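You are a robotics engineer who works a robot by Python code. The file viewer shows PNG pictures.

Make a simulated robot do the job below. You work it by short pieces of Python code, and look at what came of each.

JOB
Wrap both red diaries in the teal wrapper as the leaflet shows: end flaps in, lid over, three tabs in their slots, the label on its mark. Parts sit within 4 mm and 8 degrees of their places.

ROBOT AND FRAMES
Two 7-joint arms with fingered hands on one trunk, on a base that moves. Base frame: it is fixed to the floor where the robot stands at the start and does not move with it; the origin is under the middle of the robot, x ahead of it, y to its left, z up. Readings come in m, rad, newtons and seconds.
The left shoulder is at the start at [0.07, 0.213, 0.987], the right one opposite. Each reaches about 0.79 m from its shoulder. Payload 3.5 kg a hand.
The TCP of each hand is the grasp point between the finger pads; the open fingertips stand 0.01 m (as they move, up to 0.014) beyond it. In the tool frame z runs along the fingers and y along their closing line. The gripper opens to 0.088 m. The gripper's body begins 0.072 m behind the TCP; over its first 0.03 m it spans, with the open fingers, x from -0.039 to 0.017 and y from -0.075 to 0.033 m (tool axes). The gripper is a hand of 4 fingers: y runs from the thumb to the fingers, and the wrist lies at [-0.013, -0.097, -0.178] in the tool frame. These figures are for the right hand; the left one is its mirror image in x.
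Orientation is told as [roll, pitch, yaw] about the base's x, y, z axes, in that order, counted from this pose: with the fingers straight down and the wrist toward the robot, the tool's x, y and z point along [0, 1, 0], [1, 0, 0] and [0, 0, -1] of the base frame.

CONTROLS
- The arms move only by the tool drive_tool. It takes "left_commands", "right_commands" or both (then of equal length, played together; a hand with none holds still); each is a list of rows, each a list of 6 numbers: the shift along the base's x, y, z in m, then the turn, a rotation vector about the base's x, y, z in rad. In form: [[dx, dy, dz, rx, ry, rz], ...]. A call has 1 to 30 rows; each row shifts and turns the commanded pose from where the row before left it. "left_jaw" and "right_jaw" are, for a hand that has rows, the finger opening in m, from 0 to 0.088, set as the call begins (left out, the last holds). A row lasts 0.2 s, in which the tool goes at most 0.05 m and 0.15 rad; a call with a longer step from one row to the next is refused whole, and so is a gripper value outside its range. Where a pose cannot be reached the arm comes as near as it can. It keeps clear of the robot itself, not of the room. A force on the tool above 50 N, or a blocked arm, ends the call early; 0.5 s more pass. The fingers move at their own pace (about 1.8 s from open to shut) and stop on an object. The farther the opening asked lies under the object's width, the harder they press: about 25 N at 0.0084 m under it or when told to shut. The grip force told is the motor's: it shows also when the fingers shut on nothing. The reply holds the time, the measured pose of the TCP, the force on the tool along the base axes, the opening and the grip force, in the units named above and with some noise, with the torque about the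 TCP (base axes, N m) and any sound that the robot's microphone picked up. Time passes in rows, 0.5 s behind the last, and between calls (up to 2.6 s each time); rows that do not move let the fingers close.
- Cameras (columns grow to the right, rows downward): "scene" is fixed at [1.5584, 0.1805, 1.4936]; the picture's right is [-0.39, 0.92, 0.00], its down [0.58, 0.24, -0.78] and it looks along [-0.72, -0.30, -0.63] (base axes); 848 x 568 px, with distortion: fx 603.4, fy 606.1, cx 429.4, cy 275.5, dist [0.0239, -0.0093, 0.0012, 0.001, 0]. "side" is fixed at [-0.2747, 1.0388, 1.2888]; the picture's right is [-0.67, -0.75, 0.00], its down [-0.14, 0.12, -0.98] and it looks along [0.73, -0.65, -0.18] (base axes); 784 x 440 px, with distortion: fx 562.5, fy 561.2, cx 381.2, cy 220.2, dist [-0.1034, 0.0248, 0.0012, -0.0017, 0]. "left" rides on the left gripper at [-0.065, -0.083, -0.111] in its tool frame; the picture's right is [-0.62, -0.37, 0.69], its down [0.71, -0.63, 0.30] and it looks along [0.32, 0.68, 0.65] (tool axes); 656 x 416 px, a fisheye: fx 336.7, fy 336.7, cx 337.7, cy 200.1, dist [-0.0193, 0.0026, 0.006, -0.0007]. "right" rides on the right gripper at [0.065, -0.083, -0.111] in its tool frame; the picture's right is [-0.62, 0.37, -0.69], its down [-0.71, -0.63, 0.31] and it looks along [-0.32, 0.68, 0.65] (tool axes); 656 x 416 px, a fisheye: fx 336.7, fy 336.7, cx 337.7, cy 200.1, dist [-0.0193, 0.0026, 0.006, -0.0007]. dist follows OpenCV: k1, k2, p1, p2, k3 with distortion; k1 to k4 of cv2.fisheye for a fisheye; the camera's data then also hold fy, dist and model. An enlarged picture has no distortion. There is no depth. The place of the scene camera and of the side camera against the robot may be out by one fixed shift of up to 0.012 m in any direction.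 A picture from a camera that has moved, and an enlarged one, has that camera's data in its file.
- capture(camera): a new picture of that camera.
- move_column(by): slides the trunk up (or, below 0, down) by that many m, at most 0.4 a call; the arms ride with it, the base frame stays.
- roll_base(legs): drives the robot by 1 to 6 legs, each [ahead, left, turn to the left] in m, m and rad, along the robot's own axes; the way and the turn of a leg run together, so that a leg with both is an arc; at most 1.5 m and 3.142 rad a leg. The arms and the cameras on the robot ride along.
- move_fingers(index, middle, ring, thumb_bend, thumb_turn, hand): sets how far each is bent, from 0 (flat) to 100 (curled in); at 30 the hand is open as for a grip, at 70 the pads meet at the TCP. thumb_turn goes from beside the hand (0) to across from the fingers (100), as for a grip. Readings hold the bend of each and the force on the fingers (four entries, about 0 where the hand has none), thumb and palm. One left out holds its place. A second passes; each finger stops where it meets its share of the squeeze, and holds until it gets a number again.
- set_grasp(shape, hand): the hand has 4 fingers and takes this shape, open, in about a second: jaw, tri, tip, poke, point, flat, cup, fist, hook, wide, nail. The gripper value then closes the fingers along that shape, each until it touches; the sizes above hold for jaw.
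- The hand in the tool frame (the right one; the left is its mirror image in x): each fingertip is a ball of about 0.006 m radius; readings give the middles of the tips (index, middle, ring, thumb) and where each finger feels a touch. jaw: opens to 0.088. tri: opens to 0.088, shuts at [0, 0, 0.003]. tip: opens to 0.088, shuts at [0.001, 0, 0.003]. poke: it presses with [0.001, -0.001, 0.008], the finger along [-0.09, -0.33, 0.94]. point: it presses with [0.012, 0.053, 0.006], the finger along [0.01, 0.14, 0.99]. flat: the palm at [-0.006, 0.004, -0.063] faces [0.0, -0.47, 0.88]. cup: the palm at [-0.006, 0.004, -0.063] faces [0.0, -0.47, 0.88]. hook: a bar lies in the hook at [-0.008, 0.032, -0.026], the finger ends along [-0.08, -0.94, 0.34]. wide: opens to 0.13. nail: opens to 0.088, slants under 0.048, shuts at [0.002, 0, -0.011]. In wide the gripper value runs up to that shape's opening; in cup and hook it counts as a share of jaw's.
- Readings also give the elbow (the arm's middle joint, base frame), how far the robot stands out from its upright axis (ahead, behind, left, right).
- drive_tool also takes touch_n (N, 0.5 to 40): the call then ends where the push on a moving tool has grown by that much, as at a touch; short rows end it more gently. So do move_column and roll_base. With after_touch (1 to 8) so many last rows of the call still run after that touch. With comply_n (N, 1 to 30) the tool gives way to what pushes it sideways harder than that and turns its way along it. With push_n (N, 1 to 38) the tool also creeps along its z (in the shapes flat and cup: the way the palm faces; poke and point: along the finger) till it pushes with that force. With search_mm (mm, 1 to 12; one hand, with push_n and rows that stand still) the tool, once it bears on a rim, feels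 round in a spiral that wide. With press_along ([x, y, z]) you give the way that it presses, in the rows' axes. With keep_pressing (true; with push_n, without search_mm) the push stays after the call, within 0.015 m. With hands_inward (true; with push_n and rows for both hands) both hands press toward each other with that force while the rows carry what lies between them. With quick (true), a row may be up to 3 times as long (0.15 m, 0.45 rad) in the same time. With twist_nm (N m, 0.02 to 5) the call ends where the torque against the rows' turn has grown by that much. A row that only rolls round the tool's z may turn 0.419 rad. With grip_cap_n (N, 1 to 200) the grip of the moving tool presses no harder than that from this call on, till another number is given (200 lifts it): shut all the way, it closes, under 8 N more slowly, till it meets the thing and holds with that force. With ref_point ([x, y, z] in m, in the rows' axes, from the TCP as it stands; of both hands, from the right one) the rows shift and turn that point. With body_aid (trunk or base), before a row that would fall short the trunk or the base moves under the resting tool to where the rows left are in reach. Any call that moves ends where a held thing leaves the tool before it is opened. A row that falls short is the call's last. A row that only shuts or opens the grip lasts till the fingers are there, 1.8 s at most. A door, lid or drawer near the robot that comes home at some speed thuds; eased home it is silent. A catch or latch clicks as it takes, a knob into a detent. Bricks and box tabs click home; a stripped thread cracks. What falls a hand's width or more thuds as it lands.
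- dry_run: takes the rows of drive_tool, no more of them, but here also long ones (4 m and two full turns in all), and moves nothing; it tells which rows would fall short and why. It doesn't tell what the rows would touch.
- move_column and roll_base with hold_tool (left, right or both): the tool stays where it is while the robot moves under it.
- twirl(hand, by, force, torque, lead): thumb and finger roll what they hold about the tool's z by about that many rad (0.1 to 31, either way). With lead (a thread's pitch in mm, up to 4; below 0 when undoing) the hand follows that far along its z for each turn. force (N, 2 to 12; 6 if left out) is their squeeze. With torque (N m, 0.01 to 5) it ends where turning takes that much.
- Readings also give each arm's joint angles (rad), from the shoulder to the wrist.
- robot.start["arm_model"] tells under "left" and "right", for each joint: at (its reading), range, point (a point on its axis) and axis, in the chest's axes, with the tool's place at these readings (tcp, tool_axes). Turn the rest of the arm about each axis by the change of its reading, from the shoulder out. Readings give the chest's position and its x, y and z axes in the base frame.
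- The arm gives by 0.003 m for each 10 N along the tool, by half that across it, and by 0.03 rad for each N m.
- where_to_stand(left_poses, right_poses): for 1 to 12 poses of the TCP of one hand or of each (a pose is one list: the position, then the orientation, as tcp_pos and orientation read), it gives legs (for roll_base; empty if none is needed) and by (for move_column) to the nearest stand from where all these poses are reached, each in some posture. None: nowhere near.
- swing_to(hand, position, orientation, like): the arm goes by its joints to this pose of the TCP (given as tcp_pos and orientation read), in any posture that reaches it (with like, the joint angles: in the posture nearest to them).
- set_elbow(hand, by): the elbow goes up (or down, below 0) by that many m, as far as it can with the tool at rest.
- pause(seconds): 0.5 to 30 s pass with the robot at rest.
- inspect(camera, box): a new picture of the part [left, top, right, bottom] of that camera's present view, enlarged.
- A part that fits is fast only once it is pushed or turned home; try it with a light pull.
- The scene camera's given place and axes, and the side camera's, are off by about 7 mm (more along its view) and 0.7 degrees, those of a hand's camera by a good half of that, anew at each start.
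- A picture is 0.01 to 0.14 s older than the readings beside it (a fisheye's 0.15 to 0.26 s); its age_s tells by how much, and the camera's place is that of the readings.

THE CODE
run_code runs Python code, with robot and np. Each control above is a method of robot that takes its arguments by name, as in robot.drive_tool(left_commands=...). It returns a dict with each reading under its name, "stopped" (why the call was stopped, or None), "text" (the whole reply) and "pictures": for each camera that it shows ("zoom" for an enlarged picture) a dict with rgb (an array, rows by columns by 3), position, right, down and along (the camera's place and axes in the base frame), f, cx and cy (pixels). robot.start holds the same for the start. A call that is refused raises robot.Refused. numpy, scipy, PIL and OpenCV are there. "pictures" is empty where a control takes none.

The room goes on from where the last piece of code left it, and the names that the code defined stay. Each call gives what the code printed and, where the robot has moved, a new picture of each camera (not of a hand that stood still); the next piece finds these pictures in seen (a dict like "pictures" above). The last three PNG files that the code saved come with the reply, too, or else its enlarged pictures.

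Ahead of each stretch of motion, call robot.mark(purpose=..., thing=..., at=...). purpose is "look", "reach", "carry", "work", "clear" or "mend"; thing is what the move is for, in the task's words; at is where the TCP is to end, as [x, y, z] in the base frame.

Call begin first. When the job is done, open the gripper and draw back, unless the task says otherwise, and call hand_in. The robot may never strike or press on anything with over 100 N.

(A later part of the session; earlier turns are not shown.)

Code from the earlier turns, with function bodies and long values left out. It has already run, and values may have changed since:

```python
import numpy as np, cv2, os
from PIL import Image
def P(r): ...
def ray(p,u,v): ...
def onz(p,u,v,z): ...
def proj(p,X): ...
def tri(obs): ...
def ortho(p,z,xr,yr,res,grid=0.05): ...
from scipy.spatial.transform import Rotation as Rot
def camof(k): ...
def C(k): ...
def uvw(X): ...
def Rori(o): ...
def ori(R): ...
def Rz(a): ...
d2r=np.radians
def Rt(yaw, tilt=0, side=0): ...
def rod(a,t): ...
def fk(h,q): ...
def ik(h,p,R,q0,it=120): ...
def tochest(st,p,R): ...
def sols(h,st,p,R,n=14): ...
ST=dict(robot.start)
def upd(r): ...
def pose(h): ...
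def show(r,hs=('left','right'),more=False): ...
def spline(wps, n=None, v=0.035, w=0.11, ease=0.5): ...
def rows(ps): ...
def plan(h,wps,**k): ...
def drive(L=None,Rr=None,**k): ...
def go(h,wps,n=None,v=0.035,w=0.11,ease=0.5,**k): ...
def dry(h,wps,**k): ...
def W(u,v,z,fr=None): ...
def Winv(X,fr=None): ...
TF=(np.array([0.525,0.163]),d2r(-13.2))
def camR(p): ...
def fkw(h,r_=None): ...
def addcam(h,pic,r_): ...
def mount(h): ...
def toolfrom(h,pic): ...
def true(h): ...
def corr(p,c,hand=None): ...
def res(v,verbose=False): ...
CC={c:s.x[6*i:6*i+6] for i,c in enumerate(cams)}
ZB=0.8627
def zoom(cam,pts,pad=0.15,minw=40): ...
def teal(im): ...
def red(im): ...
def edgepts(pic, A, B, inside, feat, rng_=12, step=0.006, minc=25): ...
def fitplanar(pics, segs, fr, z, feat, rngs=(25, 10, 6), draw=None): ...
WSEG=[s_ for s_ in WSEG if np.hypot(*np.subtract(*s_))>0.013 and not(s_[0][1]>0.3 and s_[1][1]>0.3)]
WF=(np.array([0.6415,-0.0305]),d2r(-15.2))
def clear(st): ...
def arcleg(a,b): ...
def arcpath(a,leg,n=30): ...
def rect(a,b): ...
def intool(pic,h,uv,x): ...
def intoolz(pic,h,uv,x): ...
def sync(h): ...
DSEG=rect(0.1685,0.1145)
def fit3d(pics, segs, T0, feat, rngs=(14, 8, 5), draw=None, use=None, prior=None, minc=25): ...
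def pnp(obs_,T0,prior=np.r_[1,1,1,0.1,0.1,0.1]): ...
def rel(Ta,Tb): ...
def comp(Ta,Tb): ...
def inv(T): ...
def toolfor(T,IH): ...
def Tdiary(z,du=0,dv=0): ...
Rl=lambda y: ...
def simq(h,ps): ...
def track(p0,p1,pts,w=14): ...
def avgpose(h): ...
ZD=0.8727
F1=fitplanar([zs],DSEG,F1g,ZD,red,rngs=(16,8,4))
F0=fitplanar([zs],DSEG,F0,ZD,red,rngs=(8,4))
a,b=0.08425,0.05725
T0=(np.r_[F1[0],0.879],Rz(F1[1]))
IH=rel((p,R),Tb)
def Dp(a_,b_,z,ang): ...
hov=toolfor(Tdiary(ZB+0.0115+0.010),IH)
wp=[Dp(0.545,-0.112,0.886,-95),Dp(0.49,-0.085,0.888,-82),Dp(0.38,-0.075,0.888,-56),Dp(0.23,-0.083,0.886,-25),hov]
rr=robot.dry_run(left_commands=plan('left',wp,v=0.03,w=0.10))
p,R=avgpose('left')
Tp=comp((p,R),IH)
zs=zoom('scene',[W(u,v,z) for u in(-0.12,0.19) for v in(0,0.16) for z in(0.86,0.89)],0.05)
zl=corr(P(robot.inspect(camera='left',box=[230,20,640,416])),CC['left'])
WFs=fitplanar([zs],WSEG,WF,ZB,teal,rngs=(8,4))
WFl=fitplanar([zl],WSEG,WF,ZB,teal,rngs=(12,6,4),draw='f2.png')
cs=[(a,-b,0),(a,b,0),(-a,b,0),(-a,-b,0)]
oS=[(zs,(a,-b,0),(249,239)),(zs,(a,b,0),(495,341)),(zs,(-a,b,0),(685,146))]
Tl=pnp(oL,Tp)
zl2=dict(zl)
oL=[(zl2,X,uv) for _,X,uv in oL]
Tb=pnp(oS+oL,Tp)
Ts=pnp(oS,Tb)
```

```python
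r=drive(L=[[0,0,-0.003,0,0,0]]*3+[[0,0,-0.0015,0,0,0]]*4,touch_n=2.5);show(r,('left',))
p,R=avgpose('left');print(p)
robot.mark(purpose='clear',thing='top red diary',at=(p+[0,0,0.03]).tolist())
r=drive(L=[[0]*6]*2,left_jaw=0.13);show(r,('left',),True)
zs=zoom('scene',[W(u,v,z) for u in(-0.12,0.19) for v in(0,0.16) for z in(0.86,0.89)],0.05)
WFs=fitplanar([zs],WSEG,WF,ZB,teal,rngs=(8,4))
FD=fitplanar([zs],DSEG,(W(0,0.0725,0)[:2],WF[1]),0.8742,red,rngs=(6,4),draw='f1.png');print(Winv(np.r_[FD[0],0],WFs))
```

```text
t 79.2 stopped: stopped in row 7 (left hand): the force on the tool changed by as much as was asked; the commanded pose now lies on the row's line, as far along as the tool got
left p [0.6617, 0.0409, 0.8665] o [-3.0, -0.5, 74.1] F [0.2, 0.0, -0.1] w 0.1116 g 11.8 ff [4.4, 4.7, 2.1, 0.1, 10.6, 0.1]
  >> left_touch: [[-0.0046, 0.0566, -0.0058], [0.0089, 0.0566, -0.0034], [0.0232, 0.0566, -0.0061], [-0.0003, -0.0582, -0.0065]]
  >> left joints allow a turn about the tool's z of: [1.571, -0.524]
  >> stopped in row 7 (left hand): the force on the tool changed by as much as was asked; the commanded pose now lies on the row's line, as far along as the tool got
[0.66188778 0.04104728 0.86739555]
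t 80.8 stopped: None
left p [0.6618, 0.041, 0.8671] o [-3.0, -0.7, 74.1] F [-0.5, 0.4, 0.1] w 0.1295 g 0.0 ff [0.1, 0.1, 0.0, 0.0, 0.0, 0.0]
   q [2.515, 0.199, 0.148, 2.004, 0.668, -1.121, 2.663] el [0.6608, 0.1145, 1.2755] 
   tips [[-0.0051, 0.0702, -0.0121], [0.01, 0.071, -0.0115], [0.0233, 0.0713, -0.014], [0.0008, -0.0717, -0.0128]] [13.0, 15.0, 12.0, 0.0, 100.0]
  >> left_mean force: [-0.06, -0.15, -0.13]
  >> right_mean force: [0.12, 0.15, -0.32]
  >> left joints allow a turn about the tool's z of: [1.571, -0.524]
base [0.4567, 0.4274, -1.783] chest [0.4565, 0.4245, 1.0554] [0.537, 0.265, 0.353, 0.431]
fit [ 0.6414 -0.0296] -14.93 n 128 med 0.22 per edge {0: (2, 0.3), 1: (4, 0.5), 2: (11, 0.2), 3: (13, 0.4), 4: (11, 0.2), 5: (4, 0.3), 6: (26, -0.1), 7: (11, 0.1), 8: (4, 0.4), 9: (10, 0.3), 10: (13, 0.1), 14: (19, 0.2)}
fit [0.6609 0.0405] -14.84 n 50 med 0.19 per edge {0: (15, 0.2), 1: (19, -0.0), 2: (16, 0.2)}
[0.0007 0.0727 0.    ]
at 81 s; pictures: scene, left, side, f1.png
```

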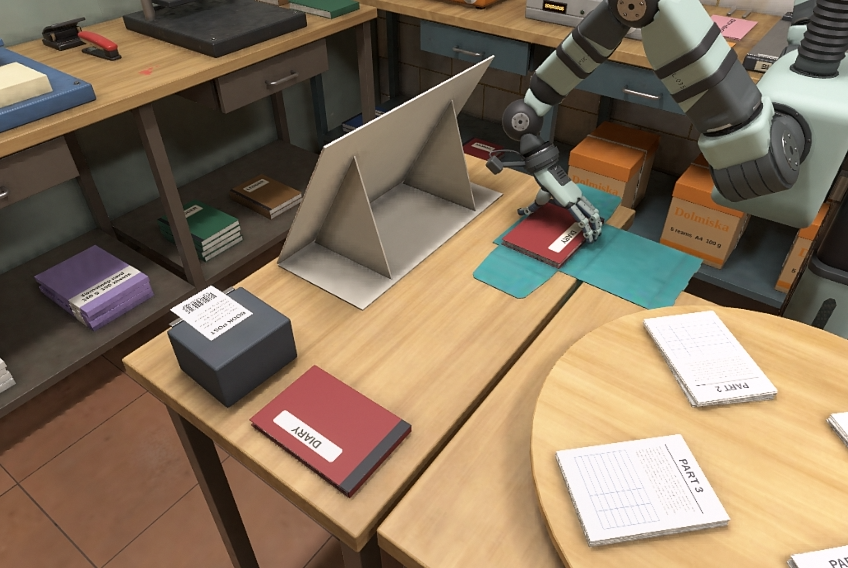

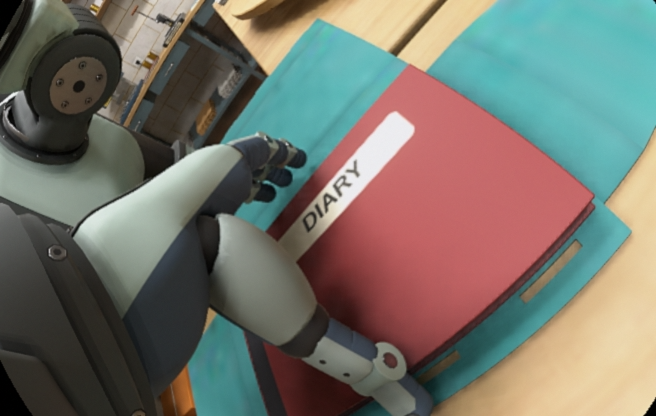

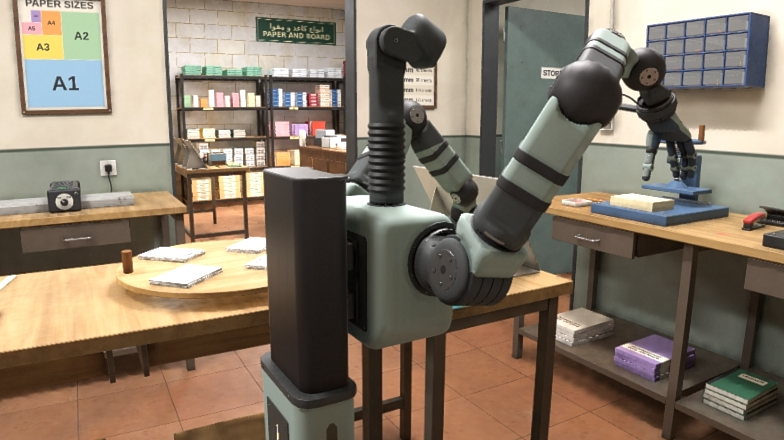

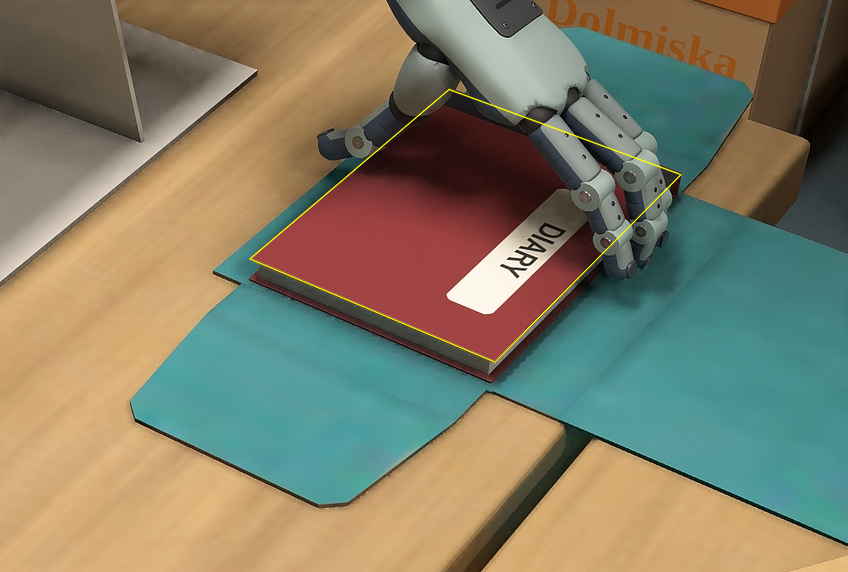

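```python
WF=WFs
p,R=avgpose('left');ST['left_tcp_pos']=p.tolist()
yaw=np.degrees(F0[1])+90;Rg=Rt(yaw,0.3,-1.5);G=W(0,0,0.8642,F0)
robot.mark(purpose='reach',thing='second red diary',at=G.tolist())
wp=[(p+[0.002,0,0.025],R),(W(0.25,-0.08,0.92,TF),Rt(58)),(W(0.45,-0.08,0.925,TF),Rt(15)),(G+[-0.045,0.012,0.045],Rt(yaw+3)),(G+[0,0,0.02],Rg)]
rr=robot.dry_run(left_commands=plan('left',wp,v=0.038,w=0.12));print(rr['text'])
if rr['text'].startswith('every'):
    r=go('left',wp,v=0.038,w=0.12);show(r,('left',),True)
    p,R=avgpose('left');print(Winv(p,F0))
    zl=corr(P(robot.inspect(camera='left',box=[230,20,640,416])),CC['left'])
    F0l=fitplanar([zl],DSEG[:3],F0,ZD,red,rngs=(16,8,4),draw='f1.png');print(Winv(toolfrom('left',robot.capture(camera='left')['pictures']['left'])[0],F0l))
```

```text
every row is in reach
left fingertips at the last pose, as now bent (base frame): [[1.249, -0.136, 0.896], [1.253, -0.121, 0.895], [1.257, -0.109, 0.897], [1.113, -0.098, 0.897]]
t 86.0 stopped: None
left p [1.1824, -0.1153, 0.883] o [-1.4, 0.0, -13.8] F [0.5, -1.3, 1.2] w 0.1295 g 0.0 ff [0.1, 0.0, 0.0, 0.0, 0.2, 0.0]
   q [1.984, 0.951, -0.651, 0.473, 0.017, -0.768, 0.559] el [0.8629, 0.1128, 1.0962] 
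   tips [[-0.0051, 0.0702, -0.0121], [0.01, 0.071, -0.0115], [0.0233, 0.0713, -0.014], [0.0008, -0.0717, -0.0128]] [13.0, 15.0, 12.0, 0.0, 100.0]
  >> left joints allow a turn about the tool's z of: [0.524, 0.0]
base [0.4567, 0.4274, -1.783] chest [0.4581, 0.4253, 1.0553] [0.536, 0.265, 0.906, 0.429]
[-1.000e-04 -1.100e-03  8.829e-01]
fit [ 1.1825 -0.1168] -103.57 n 64 med 0.36 per edge {0: (20, -0.5), 1: (19, -0.0), 2: (25, -0.4)}
[-0.002  -0.0028  0.8832]
at 86 s; pictures: scene, left, side, f1.png
```

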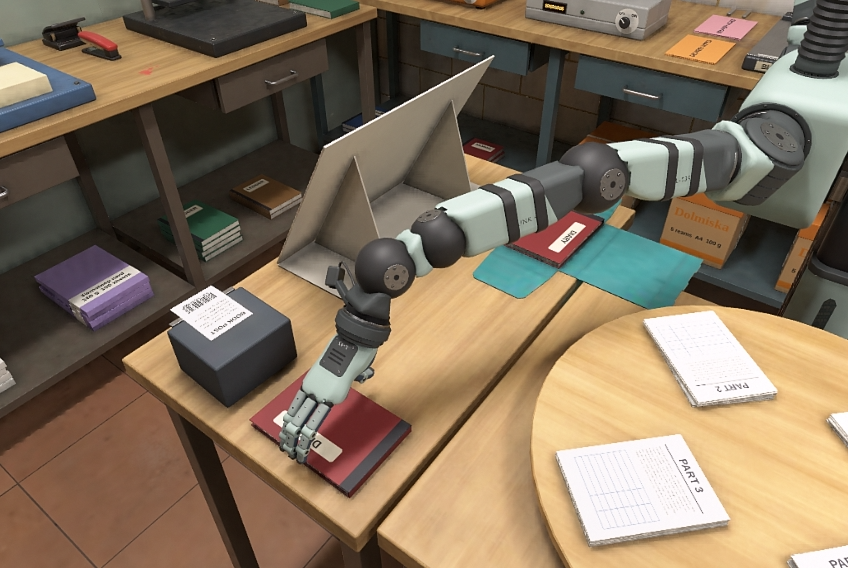

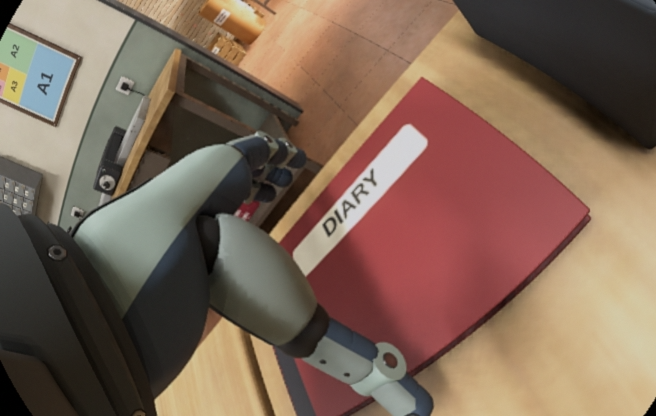

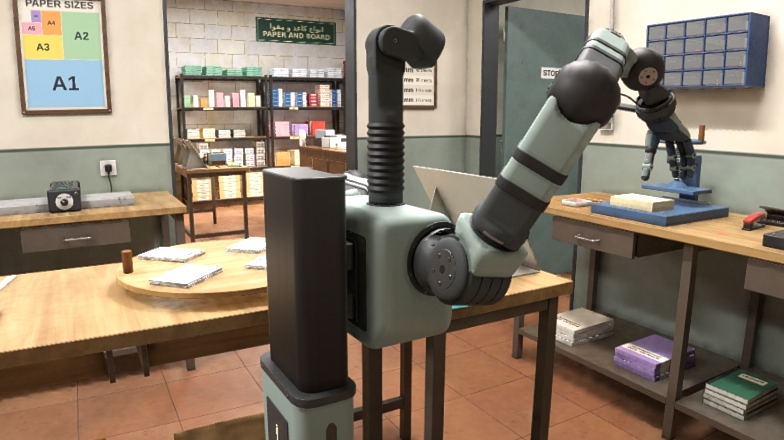

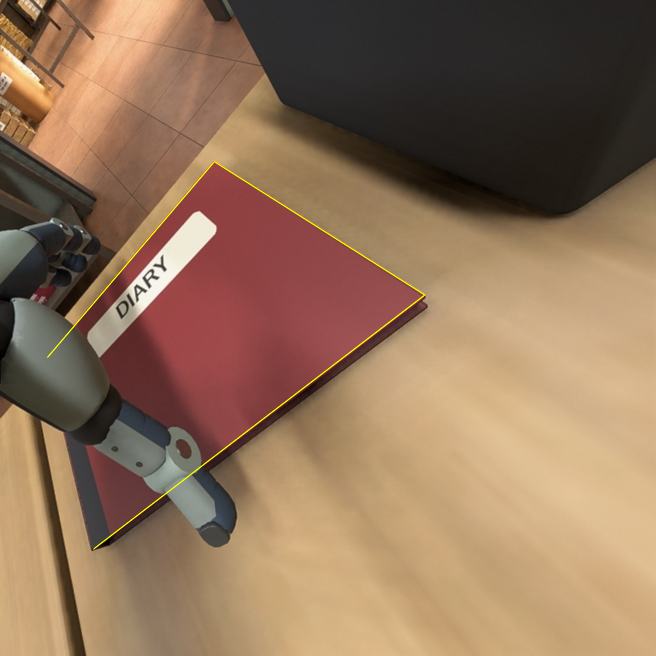

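```python
ST['left_tcp_pos']=p.tolist()
r=go('left',[(W(0,0.0003,0.872,F0),Rg),(W(0,0.0003,0.8628,F0),Rg)],n=4,touch_n=4);show(r,('left',))
print(avgpose('left')[0])
r=drive(L=[[0]*6]*4,left_jaw=0.10,grip_cap_n=12);show(r,('left',),True)
p,R=avgpose('left');print([Winv(x,F0) for x in p+np.array(ST['left_fingertips'])@R.T])
```

```text
t 87.9 stopped: None
left p [1.183, -0.1151, 0.8646] o [-1.4, 0.0, -13.8] F [-0.6, 0.6, -0.7] w 0.1295 g 0.0 ff [0.0, 0.1, 0.1, 0.0, 0.1, 0.0]
  >> left joints allow a turn about the tool's z of: [0.524, 0.0]
[ 1.18257543 -0.11493933  0.86408141]
t 89.5 stopped: None
left p [1.1823, -0.1139, 0.8646] o [-1.5, -0.2, -13.8] F [0.9, -0.6, 3.9] w 0.1117 g 12.2 ff [6.6, 3.8, 1.3, 0.1, 9.5, 0.1]
   q [1.911, 0.969, -0.602, 0.443, 0.009, -0.75, 0.579] el [0.8629, 0.1106, 1.084] 
   tips [[-0.0051, 0.0604, -0.0044], [0.0099, 0.0605, -0.0028], [0.0229, 0.0622, -0.0075], [0.0006, -0.0632, -0.0061]] [22.0, 22.0, 21.0, 0.0, 100.0]
  >> left_mean force: [0.83, -0.35, 1.67]
  >> left_touch: [[-0.0054, 0.0565, -0.0055], [0.01, 0.0575, -0.0029], [0.0223, 0.0569, -0.007], [0.0003, -0.0585, -0.0065]]
  >> right_mean force: [-0.2, 0.07, 0.06]
  >> left joints allow a turn about the tool's z of: [0.524, 0.0]
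base [0.4567, 0.4274, -1.783] chest [0.4579, 0.4256, 1.0553] [0.536, 0.265, 0.898, 0.429]
[array([0.0051, 0.0602, 0.8699]), array([-0.0099,  0.0604,  0.8679]), array([-0.023 ,  0.0621,  0.8723]), array([-0.0011, -0.0633,  0.871 ])]
at 90 s; pictures: scene, left, side
```

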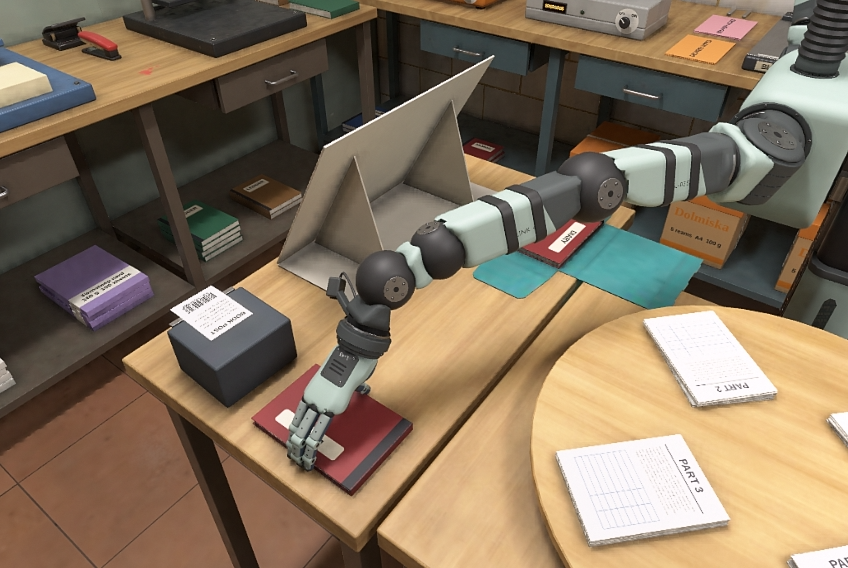

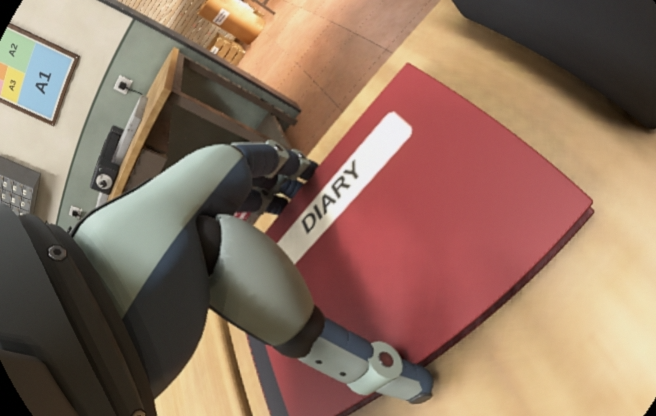

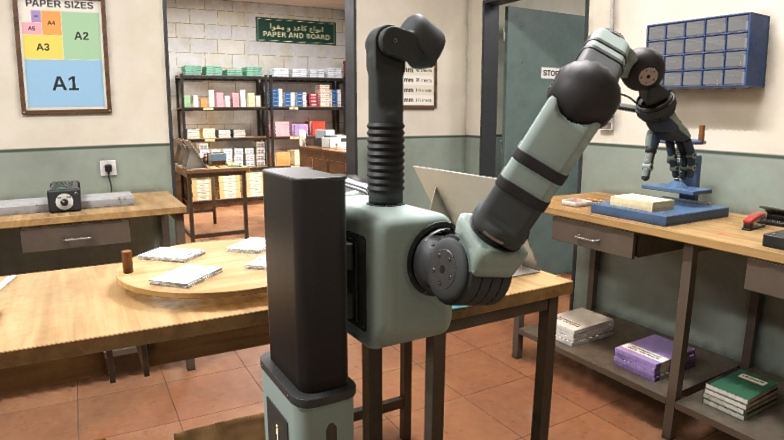

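```python
rv=Rot.from_matrix(Rt(yaw,2.0,-3)@Rg.T).as_rotvec()
r=drive(L=[[0,0,0,*(rv/3)]]*3+[[0]*6]*4,push_n=26);show(r,('left',),True);print(ST['left_wrist_torque'])
p,R=avgpose('left');print([Winv(x,F0) for x in p+np.array(ST['left_fingertips'])@R.T])
```

```text
t 91.2 stopped: None
left p [1.1816, -0.1155, 0.8624] o [-3.4, -2.2, -13.8] F [4.8, -0.4, 24.3] w 0.1112 g 11.9 ff [8.3, 4.8, 1.9, 0.0, 15.3, 0.0]
   q [1.955, 0.951, -0.616, 0.541, 0.028, -0.644, 0.581] el [0.8613, 0.1081, 1.0943] 
   tips [[-0.005, 0.0631, -0.0057], [0.0103, 0.0619, -0.0039], [0.023, 0.0626, -0.0068], [-0.0003, -0.0635, -0.0065]] [20.0, 22.0, 20.0, 0.0, 100.0]
  >> left_mean force: [4.78, 0.38, 22.71]
  >> left_touch: [[-0.0054, 0.0589, -0.0069], [0.011, 0.0582, -0.0035], [0.0238, 0.0585, -0.0093], [0.0017, -0.0559, -0.0119]]
  >> right_mean force: [0.03, -0.16, 0.04]
  >> left joints allow a turn about the tool's z of: [0.698, -0.175]
base [0.4567, 0.4274, -1.783] chest [0.4535, 0.4267, 1.0545] [0.535, 0.265, 0.897, 0.433]
[0.14, 0.35, -0.01]
[array([0.0061, 0.0614, 0.8703]), array([-0.0091,  0.0603,  0.8676]), array([-0.0219,  0.0609,  0.8698]), array([ 0.0013, -0.0652,  0.8661])]
at 91 s; pictures: scene, right, left, side
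```

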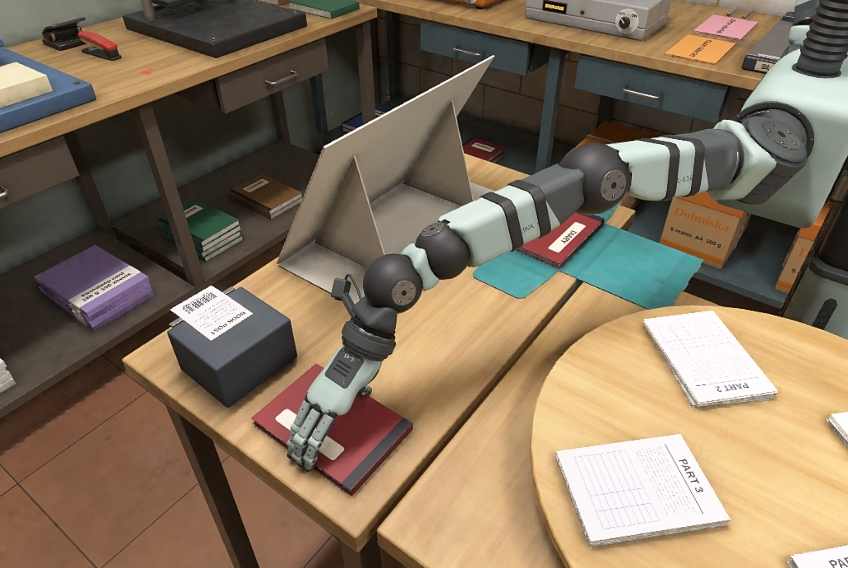

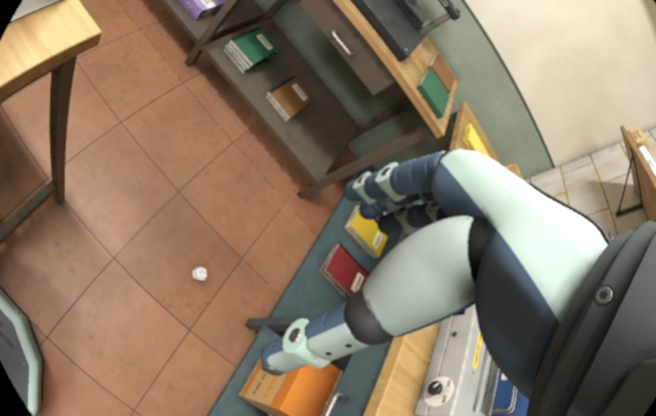

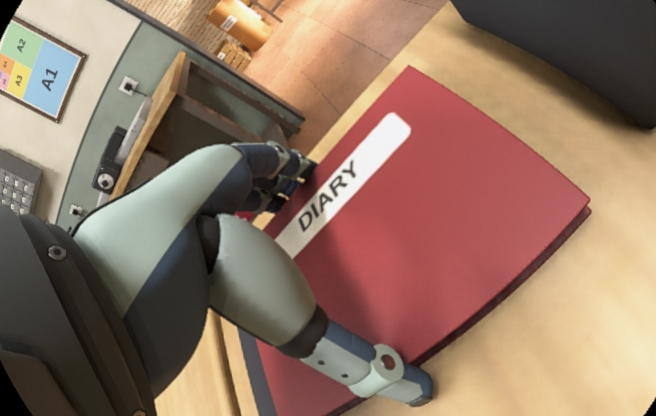

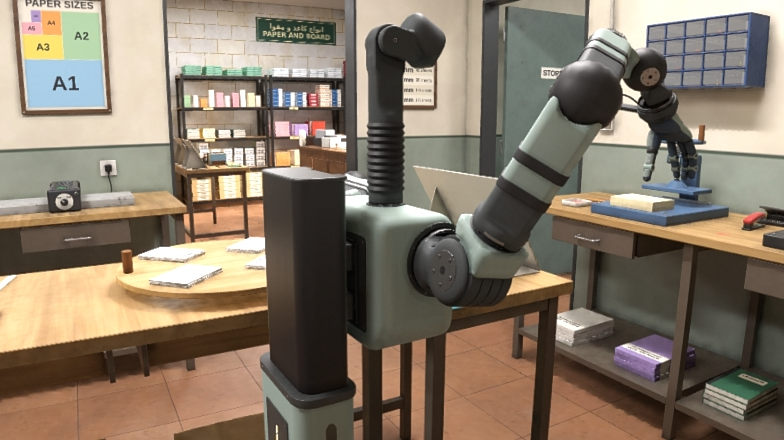

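```python
robot.mark(purpose='carry',thing='second red diary',at=W(0,0.072,0.878).tolist())
r=drive(L=[[0,0,0.004,0,0,0]]*4+[[0,0,0.003,0,0,0]]*4+[[0]*6]*2);show(r,('left',),True)
p,R=avgpose('left');print([Winv(x,F0) for x in p+np.array(ST['left_fingertips'])@R.T])
zs=zoom('scene',[W(*q[0],0.90,F0) for q in DSEG]+[W(*q[0],0.86,F0) for q in DSEG],0.15)
zl=corr(P(robot.inspect(camera='left',box=[230,20,640,416])),CC['left'])
```

```text
t 93.3 stopped: None
left p [1.1825, -0.1151, 0.8751] o [-2.8, -1.7, -13.7] F [0.2, 0.3, -1.2] w 0.1106 g 11.9 ff [6.4, 4.6, 1.3, 0.1, 11.0, 0.1]
   q [2.037, 0.929, -0.668, 0.586, 0.044, -0.654, 0.553] el [0.8602, 0.1097, 1.107] 
   tips [[-0.0053, 0.0599, -0.0035], [0.0106, 0.0609, -0.0032], [0.0224, 0.0622, -0.0073], [-0.0005, -0.0632, -0.0057]] [22.0, 23.0, 21.0, 0.0, 100.0]
  >> left_mean force: [-0.11, -0.21, -1.73]
  >> left_touch: [[-0.0054, 0.0573, -0.0056], [0.0097, 0.0567, -0.0032], [0.0227, 0.057, -0.0067], [0.0008, -0.0585, -0.008]]
  >> right_mean force: [0.09, 0.31, 0.21]
  >> left joints allow a turn about the tool's z of: [0.698, -0.175]
base [0.4567, 0.4274, -1.783] chest [0.4571, 0.4244, 1.0562] [0.537, 0.265, 0.898, 0.428]
[array([0.0059, 0.0599, 0.881 ]), array([-0.01  ,  0.0609,  0.8799]), array([-0.022 ,  0.0621,  0.8834]), array([ 0.0011, -0.0632,  0.8792])]
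at 93 s; pictures: scene, right, left, side, 237_zoom.png, 238_zoom.png
```

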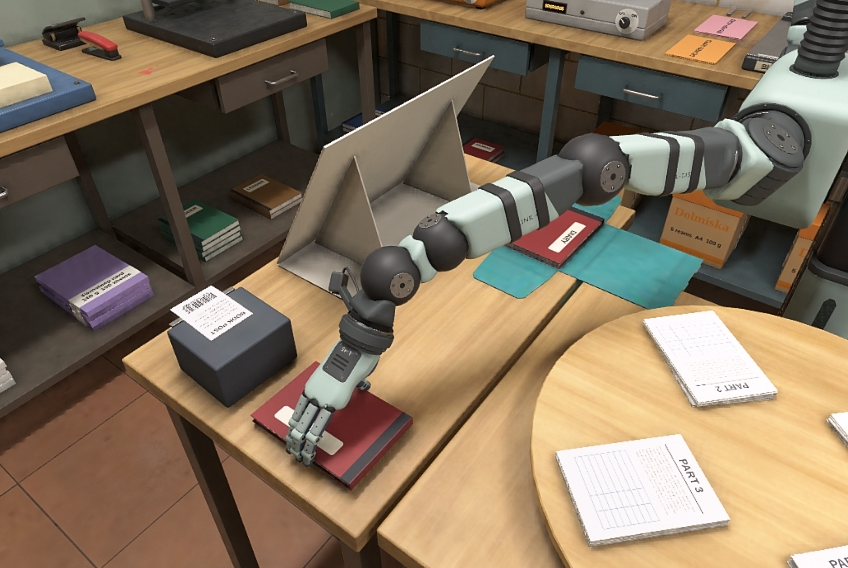

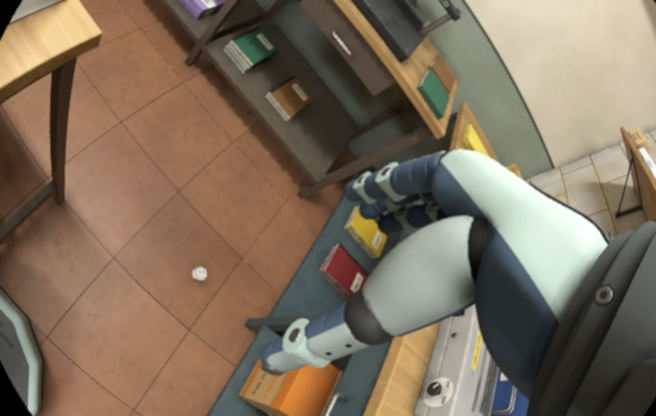

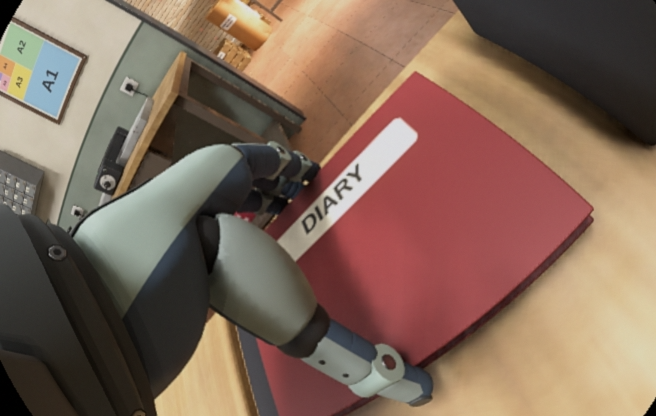

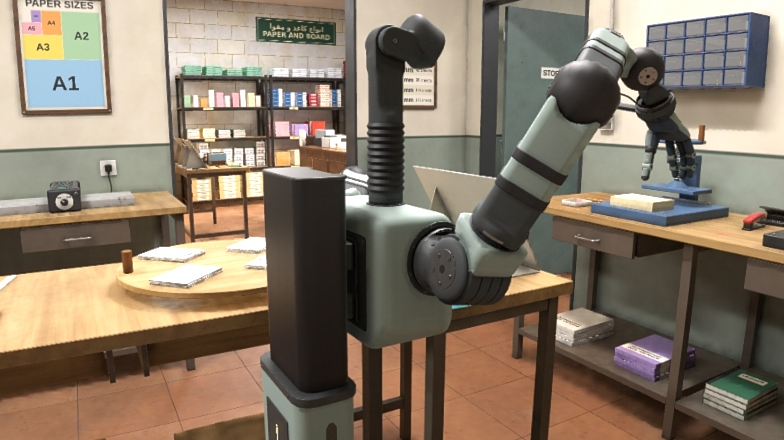

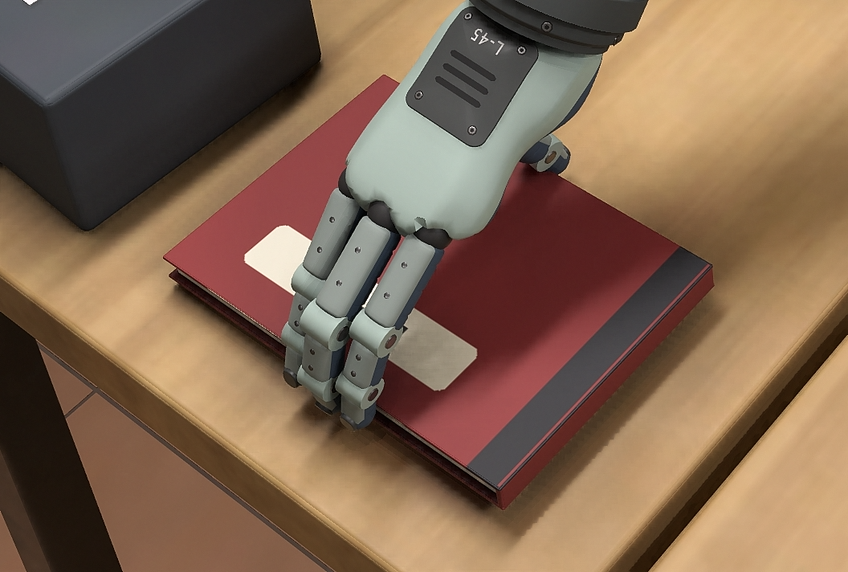

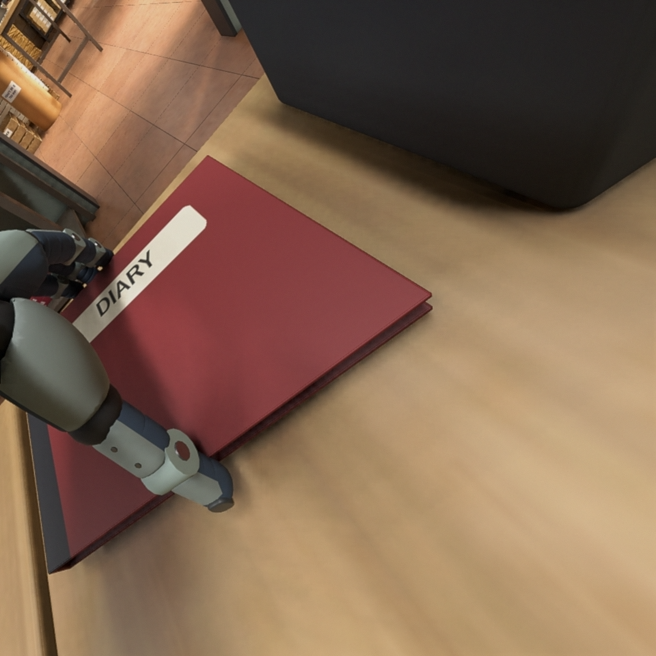

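```python
oS=[(zs,(a,-b,0),(385,74)),(zs,(a,b,0),(163,259)),(zs,(-a,b,0),(498,488)),(zs,(-a,-b,0),(712,265))]
oL=[(zl,(a,-b,0),(432,294)),(zl,(a,b,0),(208,155)),(zl,(-a,-b,0),(48,573))]
T0=(np.r_[F0[0],0.882],Rz(F0[1]))
Ts=pnp(oS,T0);Tl=pnp(oL,Ts);Tb=pnp(oS+oL,Ts)
p,R=avgpose('left');ST['left_tcp_pos']=p.tolist()
for T in(Ts,Tl,Tb):print(rel((p,R),T)[0].round(4),((p+np.array(ST['left_fingertips'])@R.T-T[0])@T[1]).round(4).tolist())
IH=rel((p,R),Tb)
print(Winv(Tb[0],TF))
hov=toolfor(Tdiary(ZB+0.023+0.011),IH);print(hov[0],np.degrees(ori(hov[1])))
wp=[Dp(0.675,-0.108,0.888,-102),Dp(0.56,-0.085,0.892,-90),Dp(0.38,-0.075,0.90,-56),Dp(0.23,-0.083,0.90,-25),hov]
print(len(plan('left',wp,v=0.03,w=0.10)))
rr=robot.dry_run(left_commands=plan('left',wp,v=0.03,w=0.10));print(rr['text'])
if rr['text'].startswith('every'):
    r=go('left',wp,v=0.03,w=0.10);show(r,('left',),True)
    p,R=avgpose('left');Tp=comp((p,R),IH)
    zs=zoom('scene',[W(u,v,z) for u in(-0.12,0.19) for v in(0,0.16) for z in(0.86,0.90)],0.05)
    zl=corr(P(robot.inspect(camera='left',box=[230,20,640,416])),CC['left'])
    print(proj(zs,[Tp[0]+Tp[1]@np.array(c) for c in cs]).round(0),proj(zl,[Tp[0]+Tp[1]@np.array(c) for c in cs]).round(0))
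```

```text
pnp [ 1.1797 -0.1135  0.8808] [   0.24    2.69 -103.67] [-0.3  1.2  0.3 -1.2 -0.   1.1 -0.  -1.1]
pnp [ 1.1818 -0.1178  0.882 ] [   1.84    4.53 -103.1 ] [ 0.  0. -0.  0. -0. -0.]
pnp [ 1.1806 -0.1147  0.8815] [-4.0000e-02  2.0000e+00 -1.0345e+02] [-5.7 -1.3 -4.8 -2.  -3.   2.9 -3.8 -1.  -1.1  6.5 -2.1  3.5  1.   6.4]
[ 0.0008 -0.0032 -0.0055] [[0.0061, 0.0631, 0.0002], [-0.0097, 0.0641, -0.0016], [-0.0218, 0.0653, 0.0013], [0.0014, -0.06, -0.0012]]
[-0.0029 -0.0001 -0.0064] [[0.0031, 0.06, -0.0027], [-0.0126, 0.0611, -0.005], [-0.0248, 0.0625, -0.0025], [-0.0027, -0.0631, -0.0009]]
[-0.0002 -0.002  -0.0061] [[0.0054, 0.062, -0.0003], [-0.0104, 0.063, -0.0019], [-0.0225, 0.0643, 0.0012], [0.0003, -0.0611, -0.0023]]
[ 0.7017 -0.1207  0.8815]
[0.66104314 0.04255356 0.89065944] [-4.89057795 -1.75666435 74.98008441]
23
every row is in reach
left fingertips at the last pose, as now bent (base frame): [[0.682, 0.1, 0.896], [0.667, 0.104, 0.893], [0.655, 0.108, 0.896], [0.645, -0.018, 0.893]]
t 98.5 stopped: None
left p [0.6598, 0.0408, 0.8921] o [-5.3, -2.2, 75.2] F [-0.1, 0.5, -1.8] w 0.1111 g 11.5 ff [7.3, 5.3, 1.8, 0.0, 13.0, 0.0]
   q [2.541, 0.188, 0.204, 1.977, 0.815, -1.196, 2.609] el [0.6581, 0.1197, 1.2781] 
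   tips [[-0.0059, 0.0607, -0.0053], [0.0087, 0.0608, -0.0028], [0.0224, 0.0622, -0.0073], [-0.0005, -0.0632, -0.0057]] [22.0, 23.0, 21.0, 0.0, 100.0]
  >> left_touch: [[-0.0057, 0.0567, -0.0048], [0.0087, 0.0573, -0.0031], [0.0234, 0.0581, -0.0069], [0.0002, -0.0578, -0.0085]]
  >> left joints allow a turn about the tool's z of: [1.745, -0.524]
base [0.4567, 0.4274, -1.783] chest [0.4559, 0.4242, 1.0543] [0.537, 0.265, 0.347, 0.431]
[[253. 222.]
 [493. 318.]
 [672. 142.]
 [445.  63.]] [[432. 297.]
 [207. 157.]
 [ 21. 359.]
 [ 50. 576.]]
at 98 s; pictures: scene, left, side, 245_zoom.png, 246_zoom.png
```

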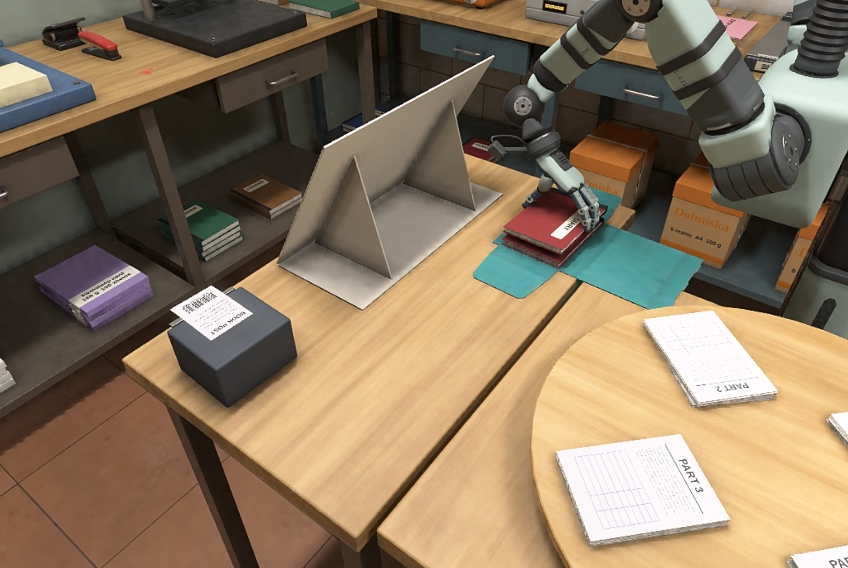

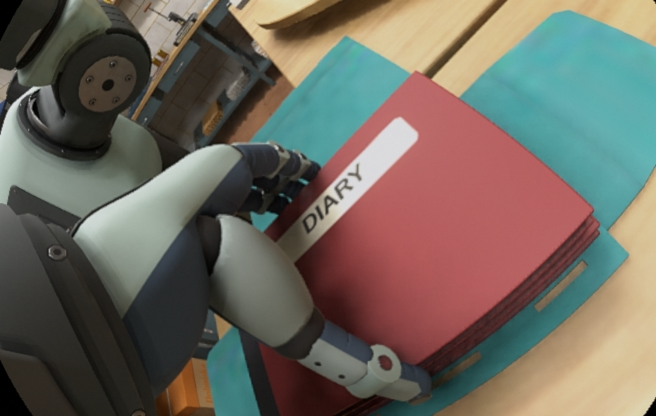

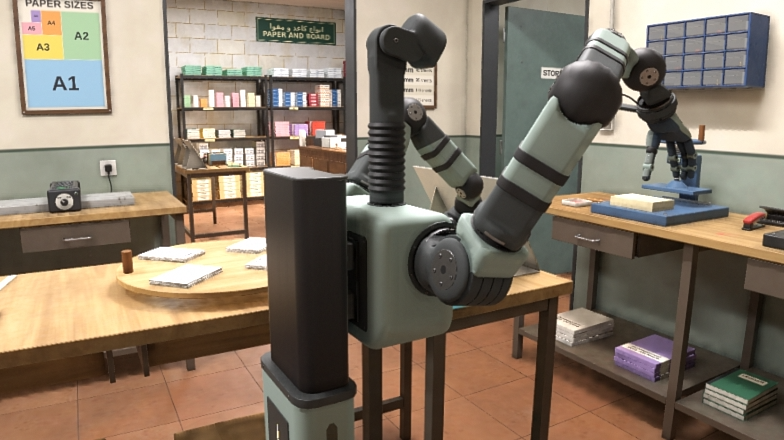

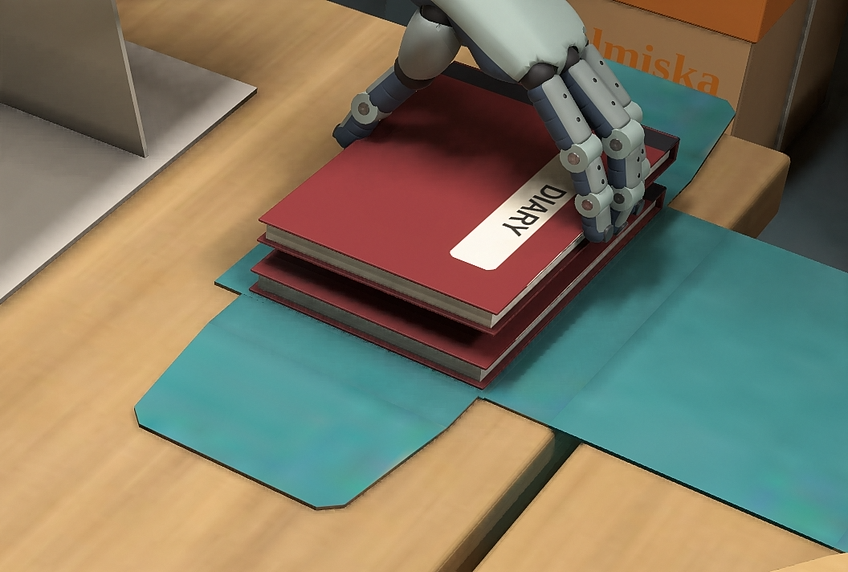

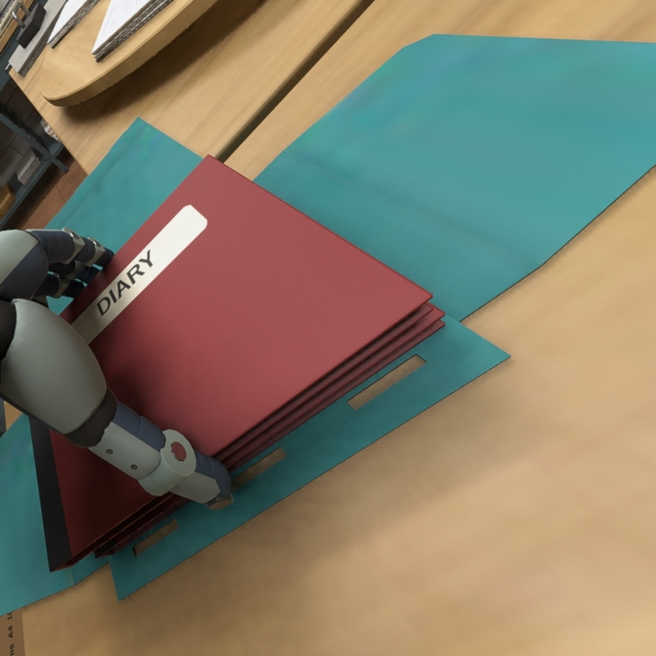

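```python
WFs=fitplanar([zs],WSEG,WF,ZB,teal,rngs=(8,4));WFl=fitplanar([zl],WSEG,WF,ZB,teal,rngs=(12,6,4))
oS=[(zs,(a,-b,0),(258,221)),(zs,(a,b,0),(496,316)),(zs,(-a,b,0),(680,139))]
zl2=dict(zl);zl2['position']=zl['position']+(W(0,0.07,0,WFs)-W(0,0.07,0,WFl))
oL=[(zl2,(a,-b,0),(432,295)),(zl2,(a,b,0),(208,155)),(zl2,(-a,-b,0),(51,572))]
Tl=pnp(oL,Tp);Ts=pnp(oS,Tp);Tb=pnp(oS+oL,Tp)
for T in(Tl,Ts,Tb):print(Winv(T[0],WFs),np.degrees(Rot.from_matrix(T[1]).as_euler('xyz')[2]-WFs[1]))
WF=WFs
IH=rel((p,R),Tb);ST['left_tcp_pos']=p.tolist()
tg=toolfor(Tdiary(ZB+0.023+0.003,0.0003,0),IH);print(tg[0]-p,np.degrees(Rot.from_matrix(tg[1]@R.T).as_rotvec()))
```

```text
fit [ 0.6415 -0.0297] -14.92 n 115 med 0.24 per edge {0: (2, 0.3), 1: (4, 0.6), 2: (11, 0.3), 3: (13, 0.5), 4: (11, 0.1), 5: (4, 0.2), 6: (28, -0.1), 7: (13, 0.0), 8: (4, 0.2), 9: (10, 0.2), 10: (11, 0.1), 14: (4, 0.3)}
fit [ 0.6432 -0.031 ] -14.95 n 112 med 0.12 per edge {0: (2, -0.7), 1: (4, 0.2), 2: (6, 0.1), 3: (11, -0.1), 4: (11, 0.9), 5: (3, 1.3), 6: (23, 0.1), 7: (4, 1.0), 9: (4, 1.8), 11: (11, 0.1), 12: (4, 0.0), 14: (29, 0.1)}
pnp [0.6588 0.0414 0.8972] [  2.37   1.42 -14.39] [ 0. -0. -0.  0. -0. -0.]
pnp [0.6554 0.0413 0.8968] [  1.02   0.1  -15.41] [-0. -0.  0.  0.  0.  0.]
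pnp [0.6578 0.0412 0.8979] [  1.06  -0.29 -15.02] [-1.   0.8  0.7  0.  -1.7  0.9 -0.3  0.6 -0.9 -1.2 -1.3 -0.3]
[-0.0016  0.0732  0.8972] 0.5281186665821767
[-0.0049  0.0722  0.8968] -0.4952900340603274
[-0.0025  0.0728  0.8979] -0.10808171334939057
[ 0.00252442 -0.00110062 -0.00921555] [-0.95115647  0.55914823  0.10534566]
at 98 s; pictures: none, as the robot has not moved
```

```python
tg=toolfor(Tdiary(ZB+0.023+0.003,-0.0002,0),IH)
rw=plan('left',[tg],n=3)+[[0,0,-0.0015,0,0,0]]*4
r=drive(L=rw,touch_n=2.5);show(r,('left',))
p,R=avgpose('left');print(p)
robot.mark(purpose='clear',thing='second red diary',at=(p+[0,0,0.03]).tolist())
r=drive(L=[[0]*6]*2,left_jaw=0.13);show(r,('left',),True)
zs=zoom('scene',[W(u,v,z) for u in(-0.12,0.19) for v in(0,0.16) for z in(0.86,0.89)],0.05)
WFs=fitplanar([zs],WSEG,WF,ZB,teal,rngs=(8,4))
FD=fitplanar([zs],DSEG,(W(0,0.0725,0)[:2],WF[1]),0.8856,red,rngs=(6,4),draw='f1.png');print(Winv(np.r_[FD[0],0],WFs))
zl=corr(P(robot.inspect(camera='left',box=[480,150,656,330])),CC['left']);Image.fromarray(zl['rgb']).save('f2.png')
```

```text
t 100.2 stopped: stopped in row 6 (left hand): the force on the tool changed by as much as was asked; the commanded pose now lies on the row's line, as far along as the tool got
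left p [0.663, 0.0431, 0.8801] o [-5.1, -1.3, 75.1] F [-0.4, -0.1, 0.0] w 0.1112 g 11.9 ff [7.1, 4.8, 1.5, 0.0, 12.8, 0.0]
  >> left_touch: [[-0.0058, 0.0564, -0.0051], [0.0096, 0.0572, -0.0027], [0.0229, 0.0567, -0.0072], [0.0006, -0.0574, -0.0082]]
  >> left joints allow a turn about the tool's z of: [1.571, -0.524]
  >> stopped in row 6 (left hand): the force on the tool changed by as much as was asked; the commanded pose now lies on the row's line, as far along as the tool got
[0.66243718 0.04187262 0.8791583 ]
t 102.4 stopped: None
left p [0.6638, 0.0413, 0.8776] o [-5.1, -1.4, 75.1] F [0.2, 0.0, -0.8] w 0.1298 g 0.1 ff [0.0, 0.0, 0.1, 0.0, 0.0, 0.0]
   q [2.519, 0.22, 0.206, 1.988, 0.801, -1.143, 2.63] el [0.6659, 0.1124, 1.2731] 
   tips [[-0.0052, 0.0694, -0.0123], [0.0089, 0.0719, -0.0118], [0.0227, 0.0717, -0.014], [-0.0011, -0.0714, -0.0127]] [13.0, 15.0, 12.0, 0.0, 100.0]
  >> left_mean force: [-0.02, -0.07, -0.16]
  >> right_mean force: [-0.06, 0.13, -0.08]
  >> left joints allow a turn about the tool's z of: [1.571, -0.524]
base [0.4567, 0.4274, -1.783] chest [0.456, 0.4244, 1.0543] [0.537, 0.265, 0.352, 0.431]
fit [ 0.6415 -0.0298] -14.91 n 114 med 0.21 per edge {0: (2, 0.3), 1: (4, 0.6), 2: (11, 0.3), 3: (13, 0.5), 4: (11, 0.2), 5: (4, 0.2), 6: (27, -0.1), 7: (12, 0.1), 8: (4, 0.2), 9: (10, 0.2), 10: (13, 0.1), 14: (3, 0.3)}
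fit [0.6601 0.0415] -14.54 n 49 med 0.07 per edge {0: (14, 0.1), 1: (19, -0.0), 2: (16, 0.1)}
[-0.0003  0.0737  0.    ]
at 102 s; pictures: scene, left, side, f1.png, f2.png
```

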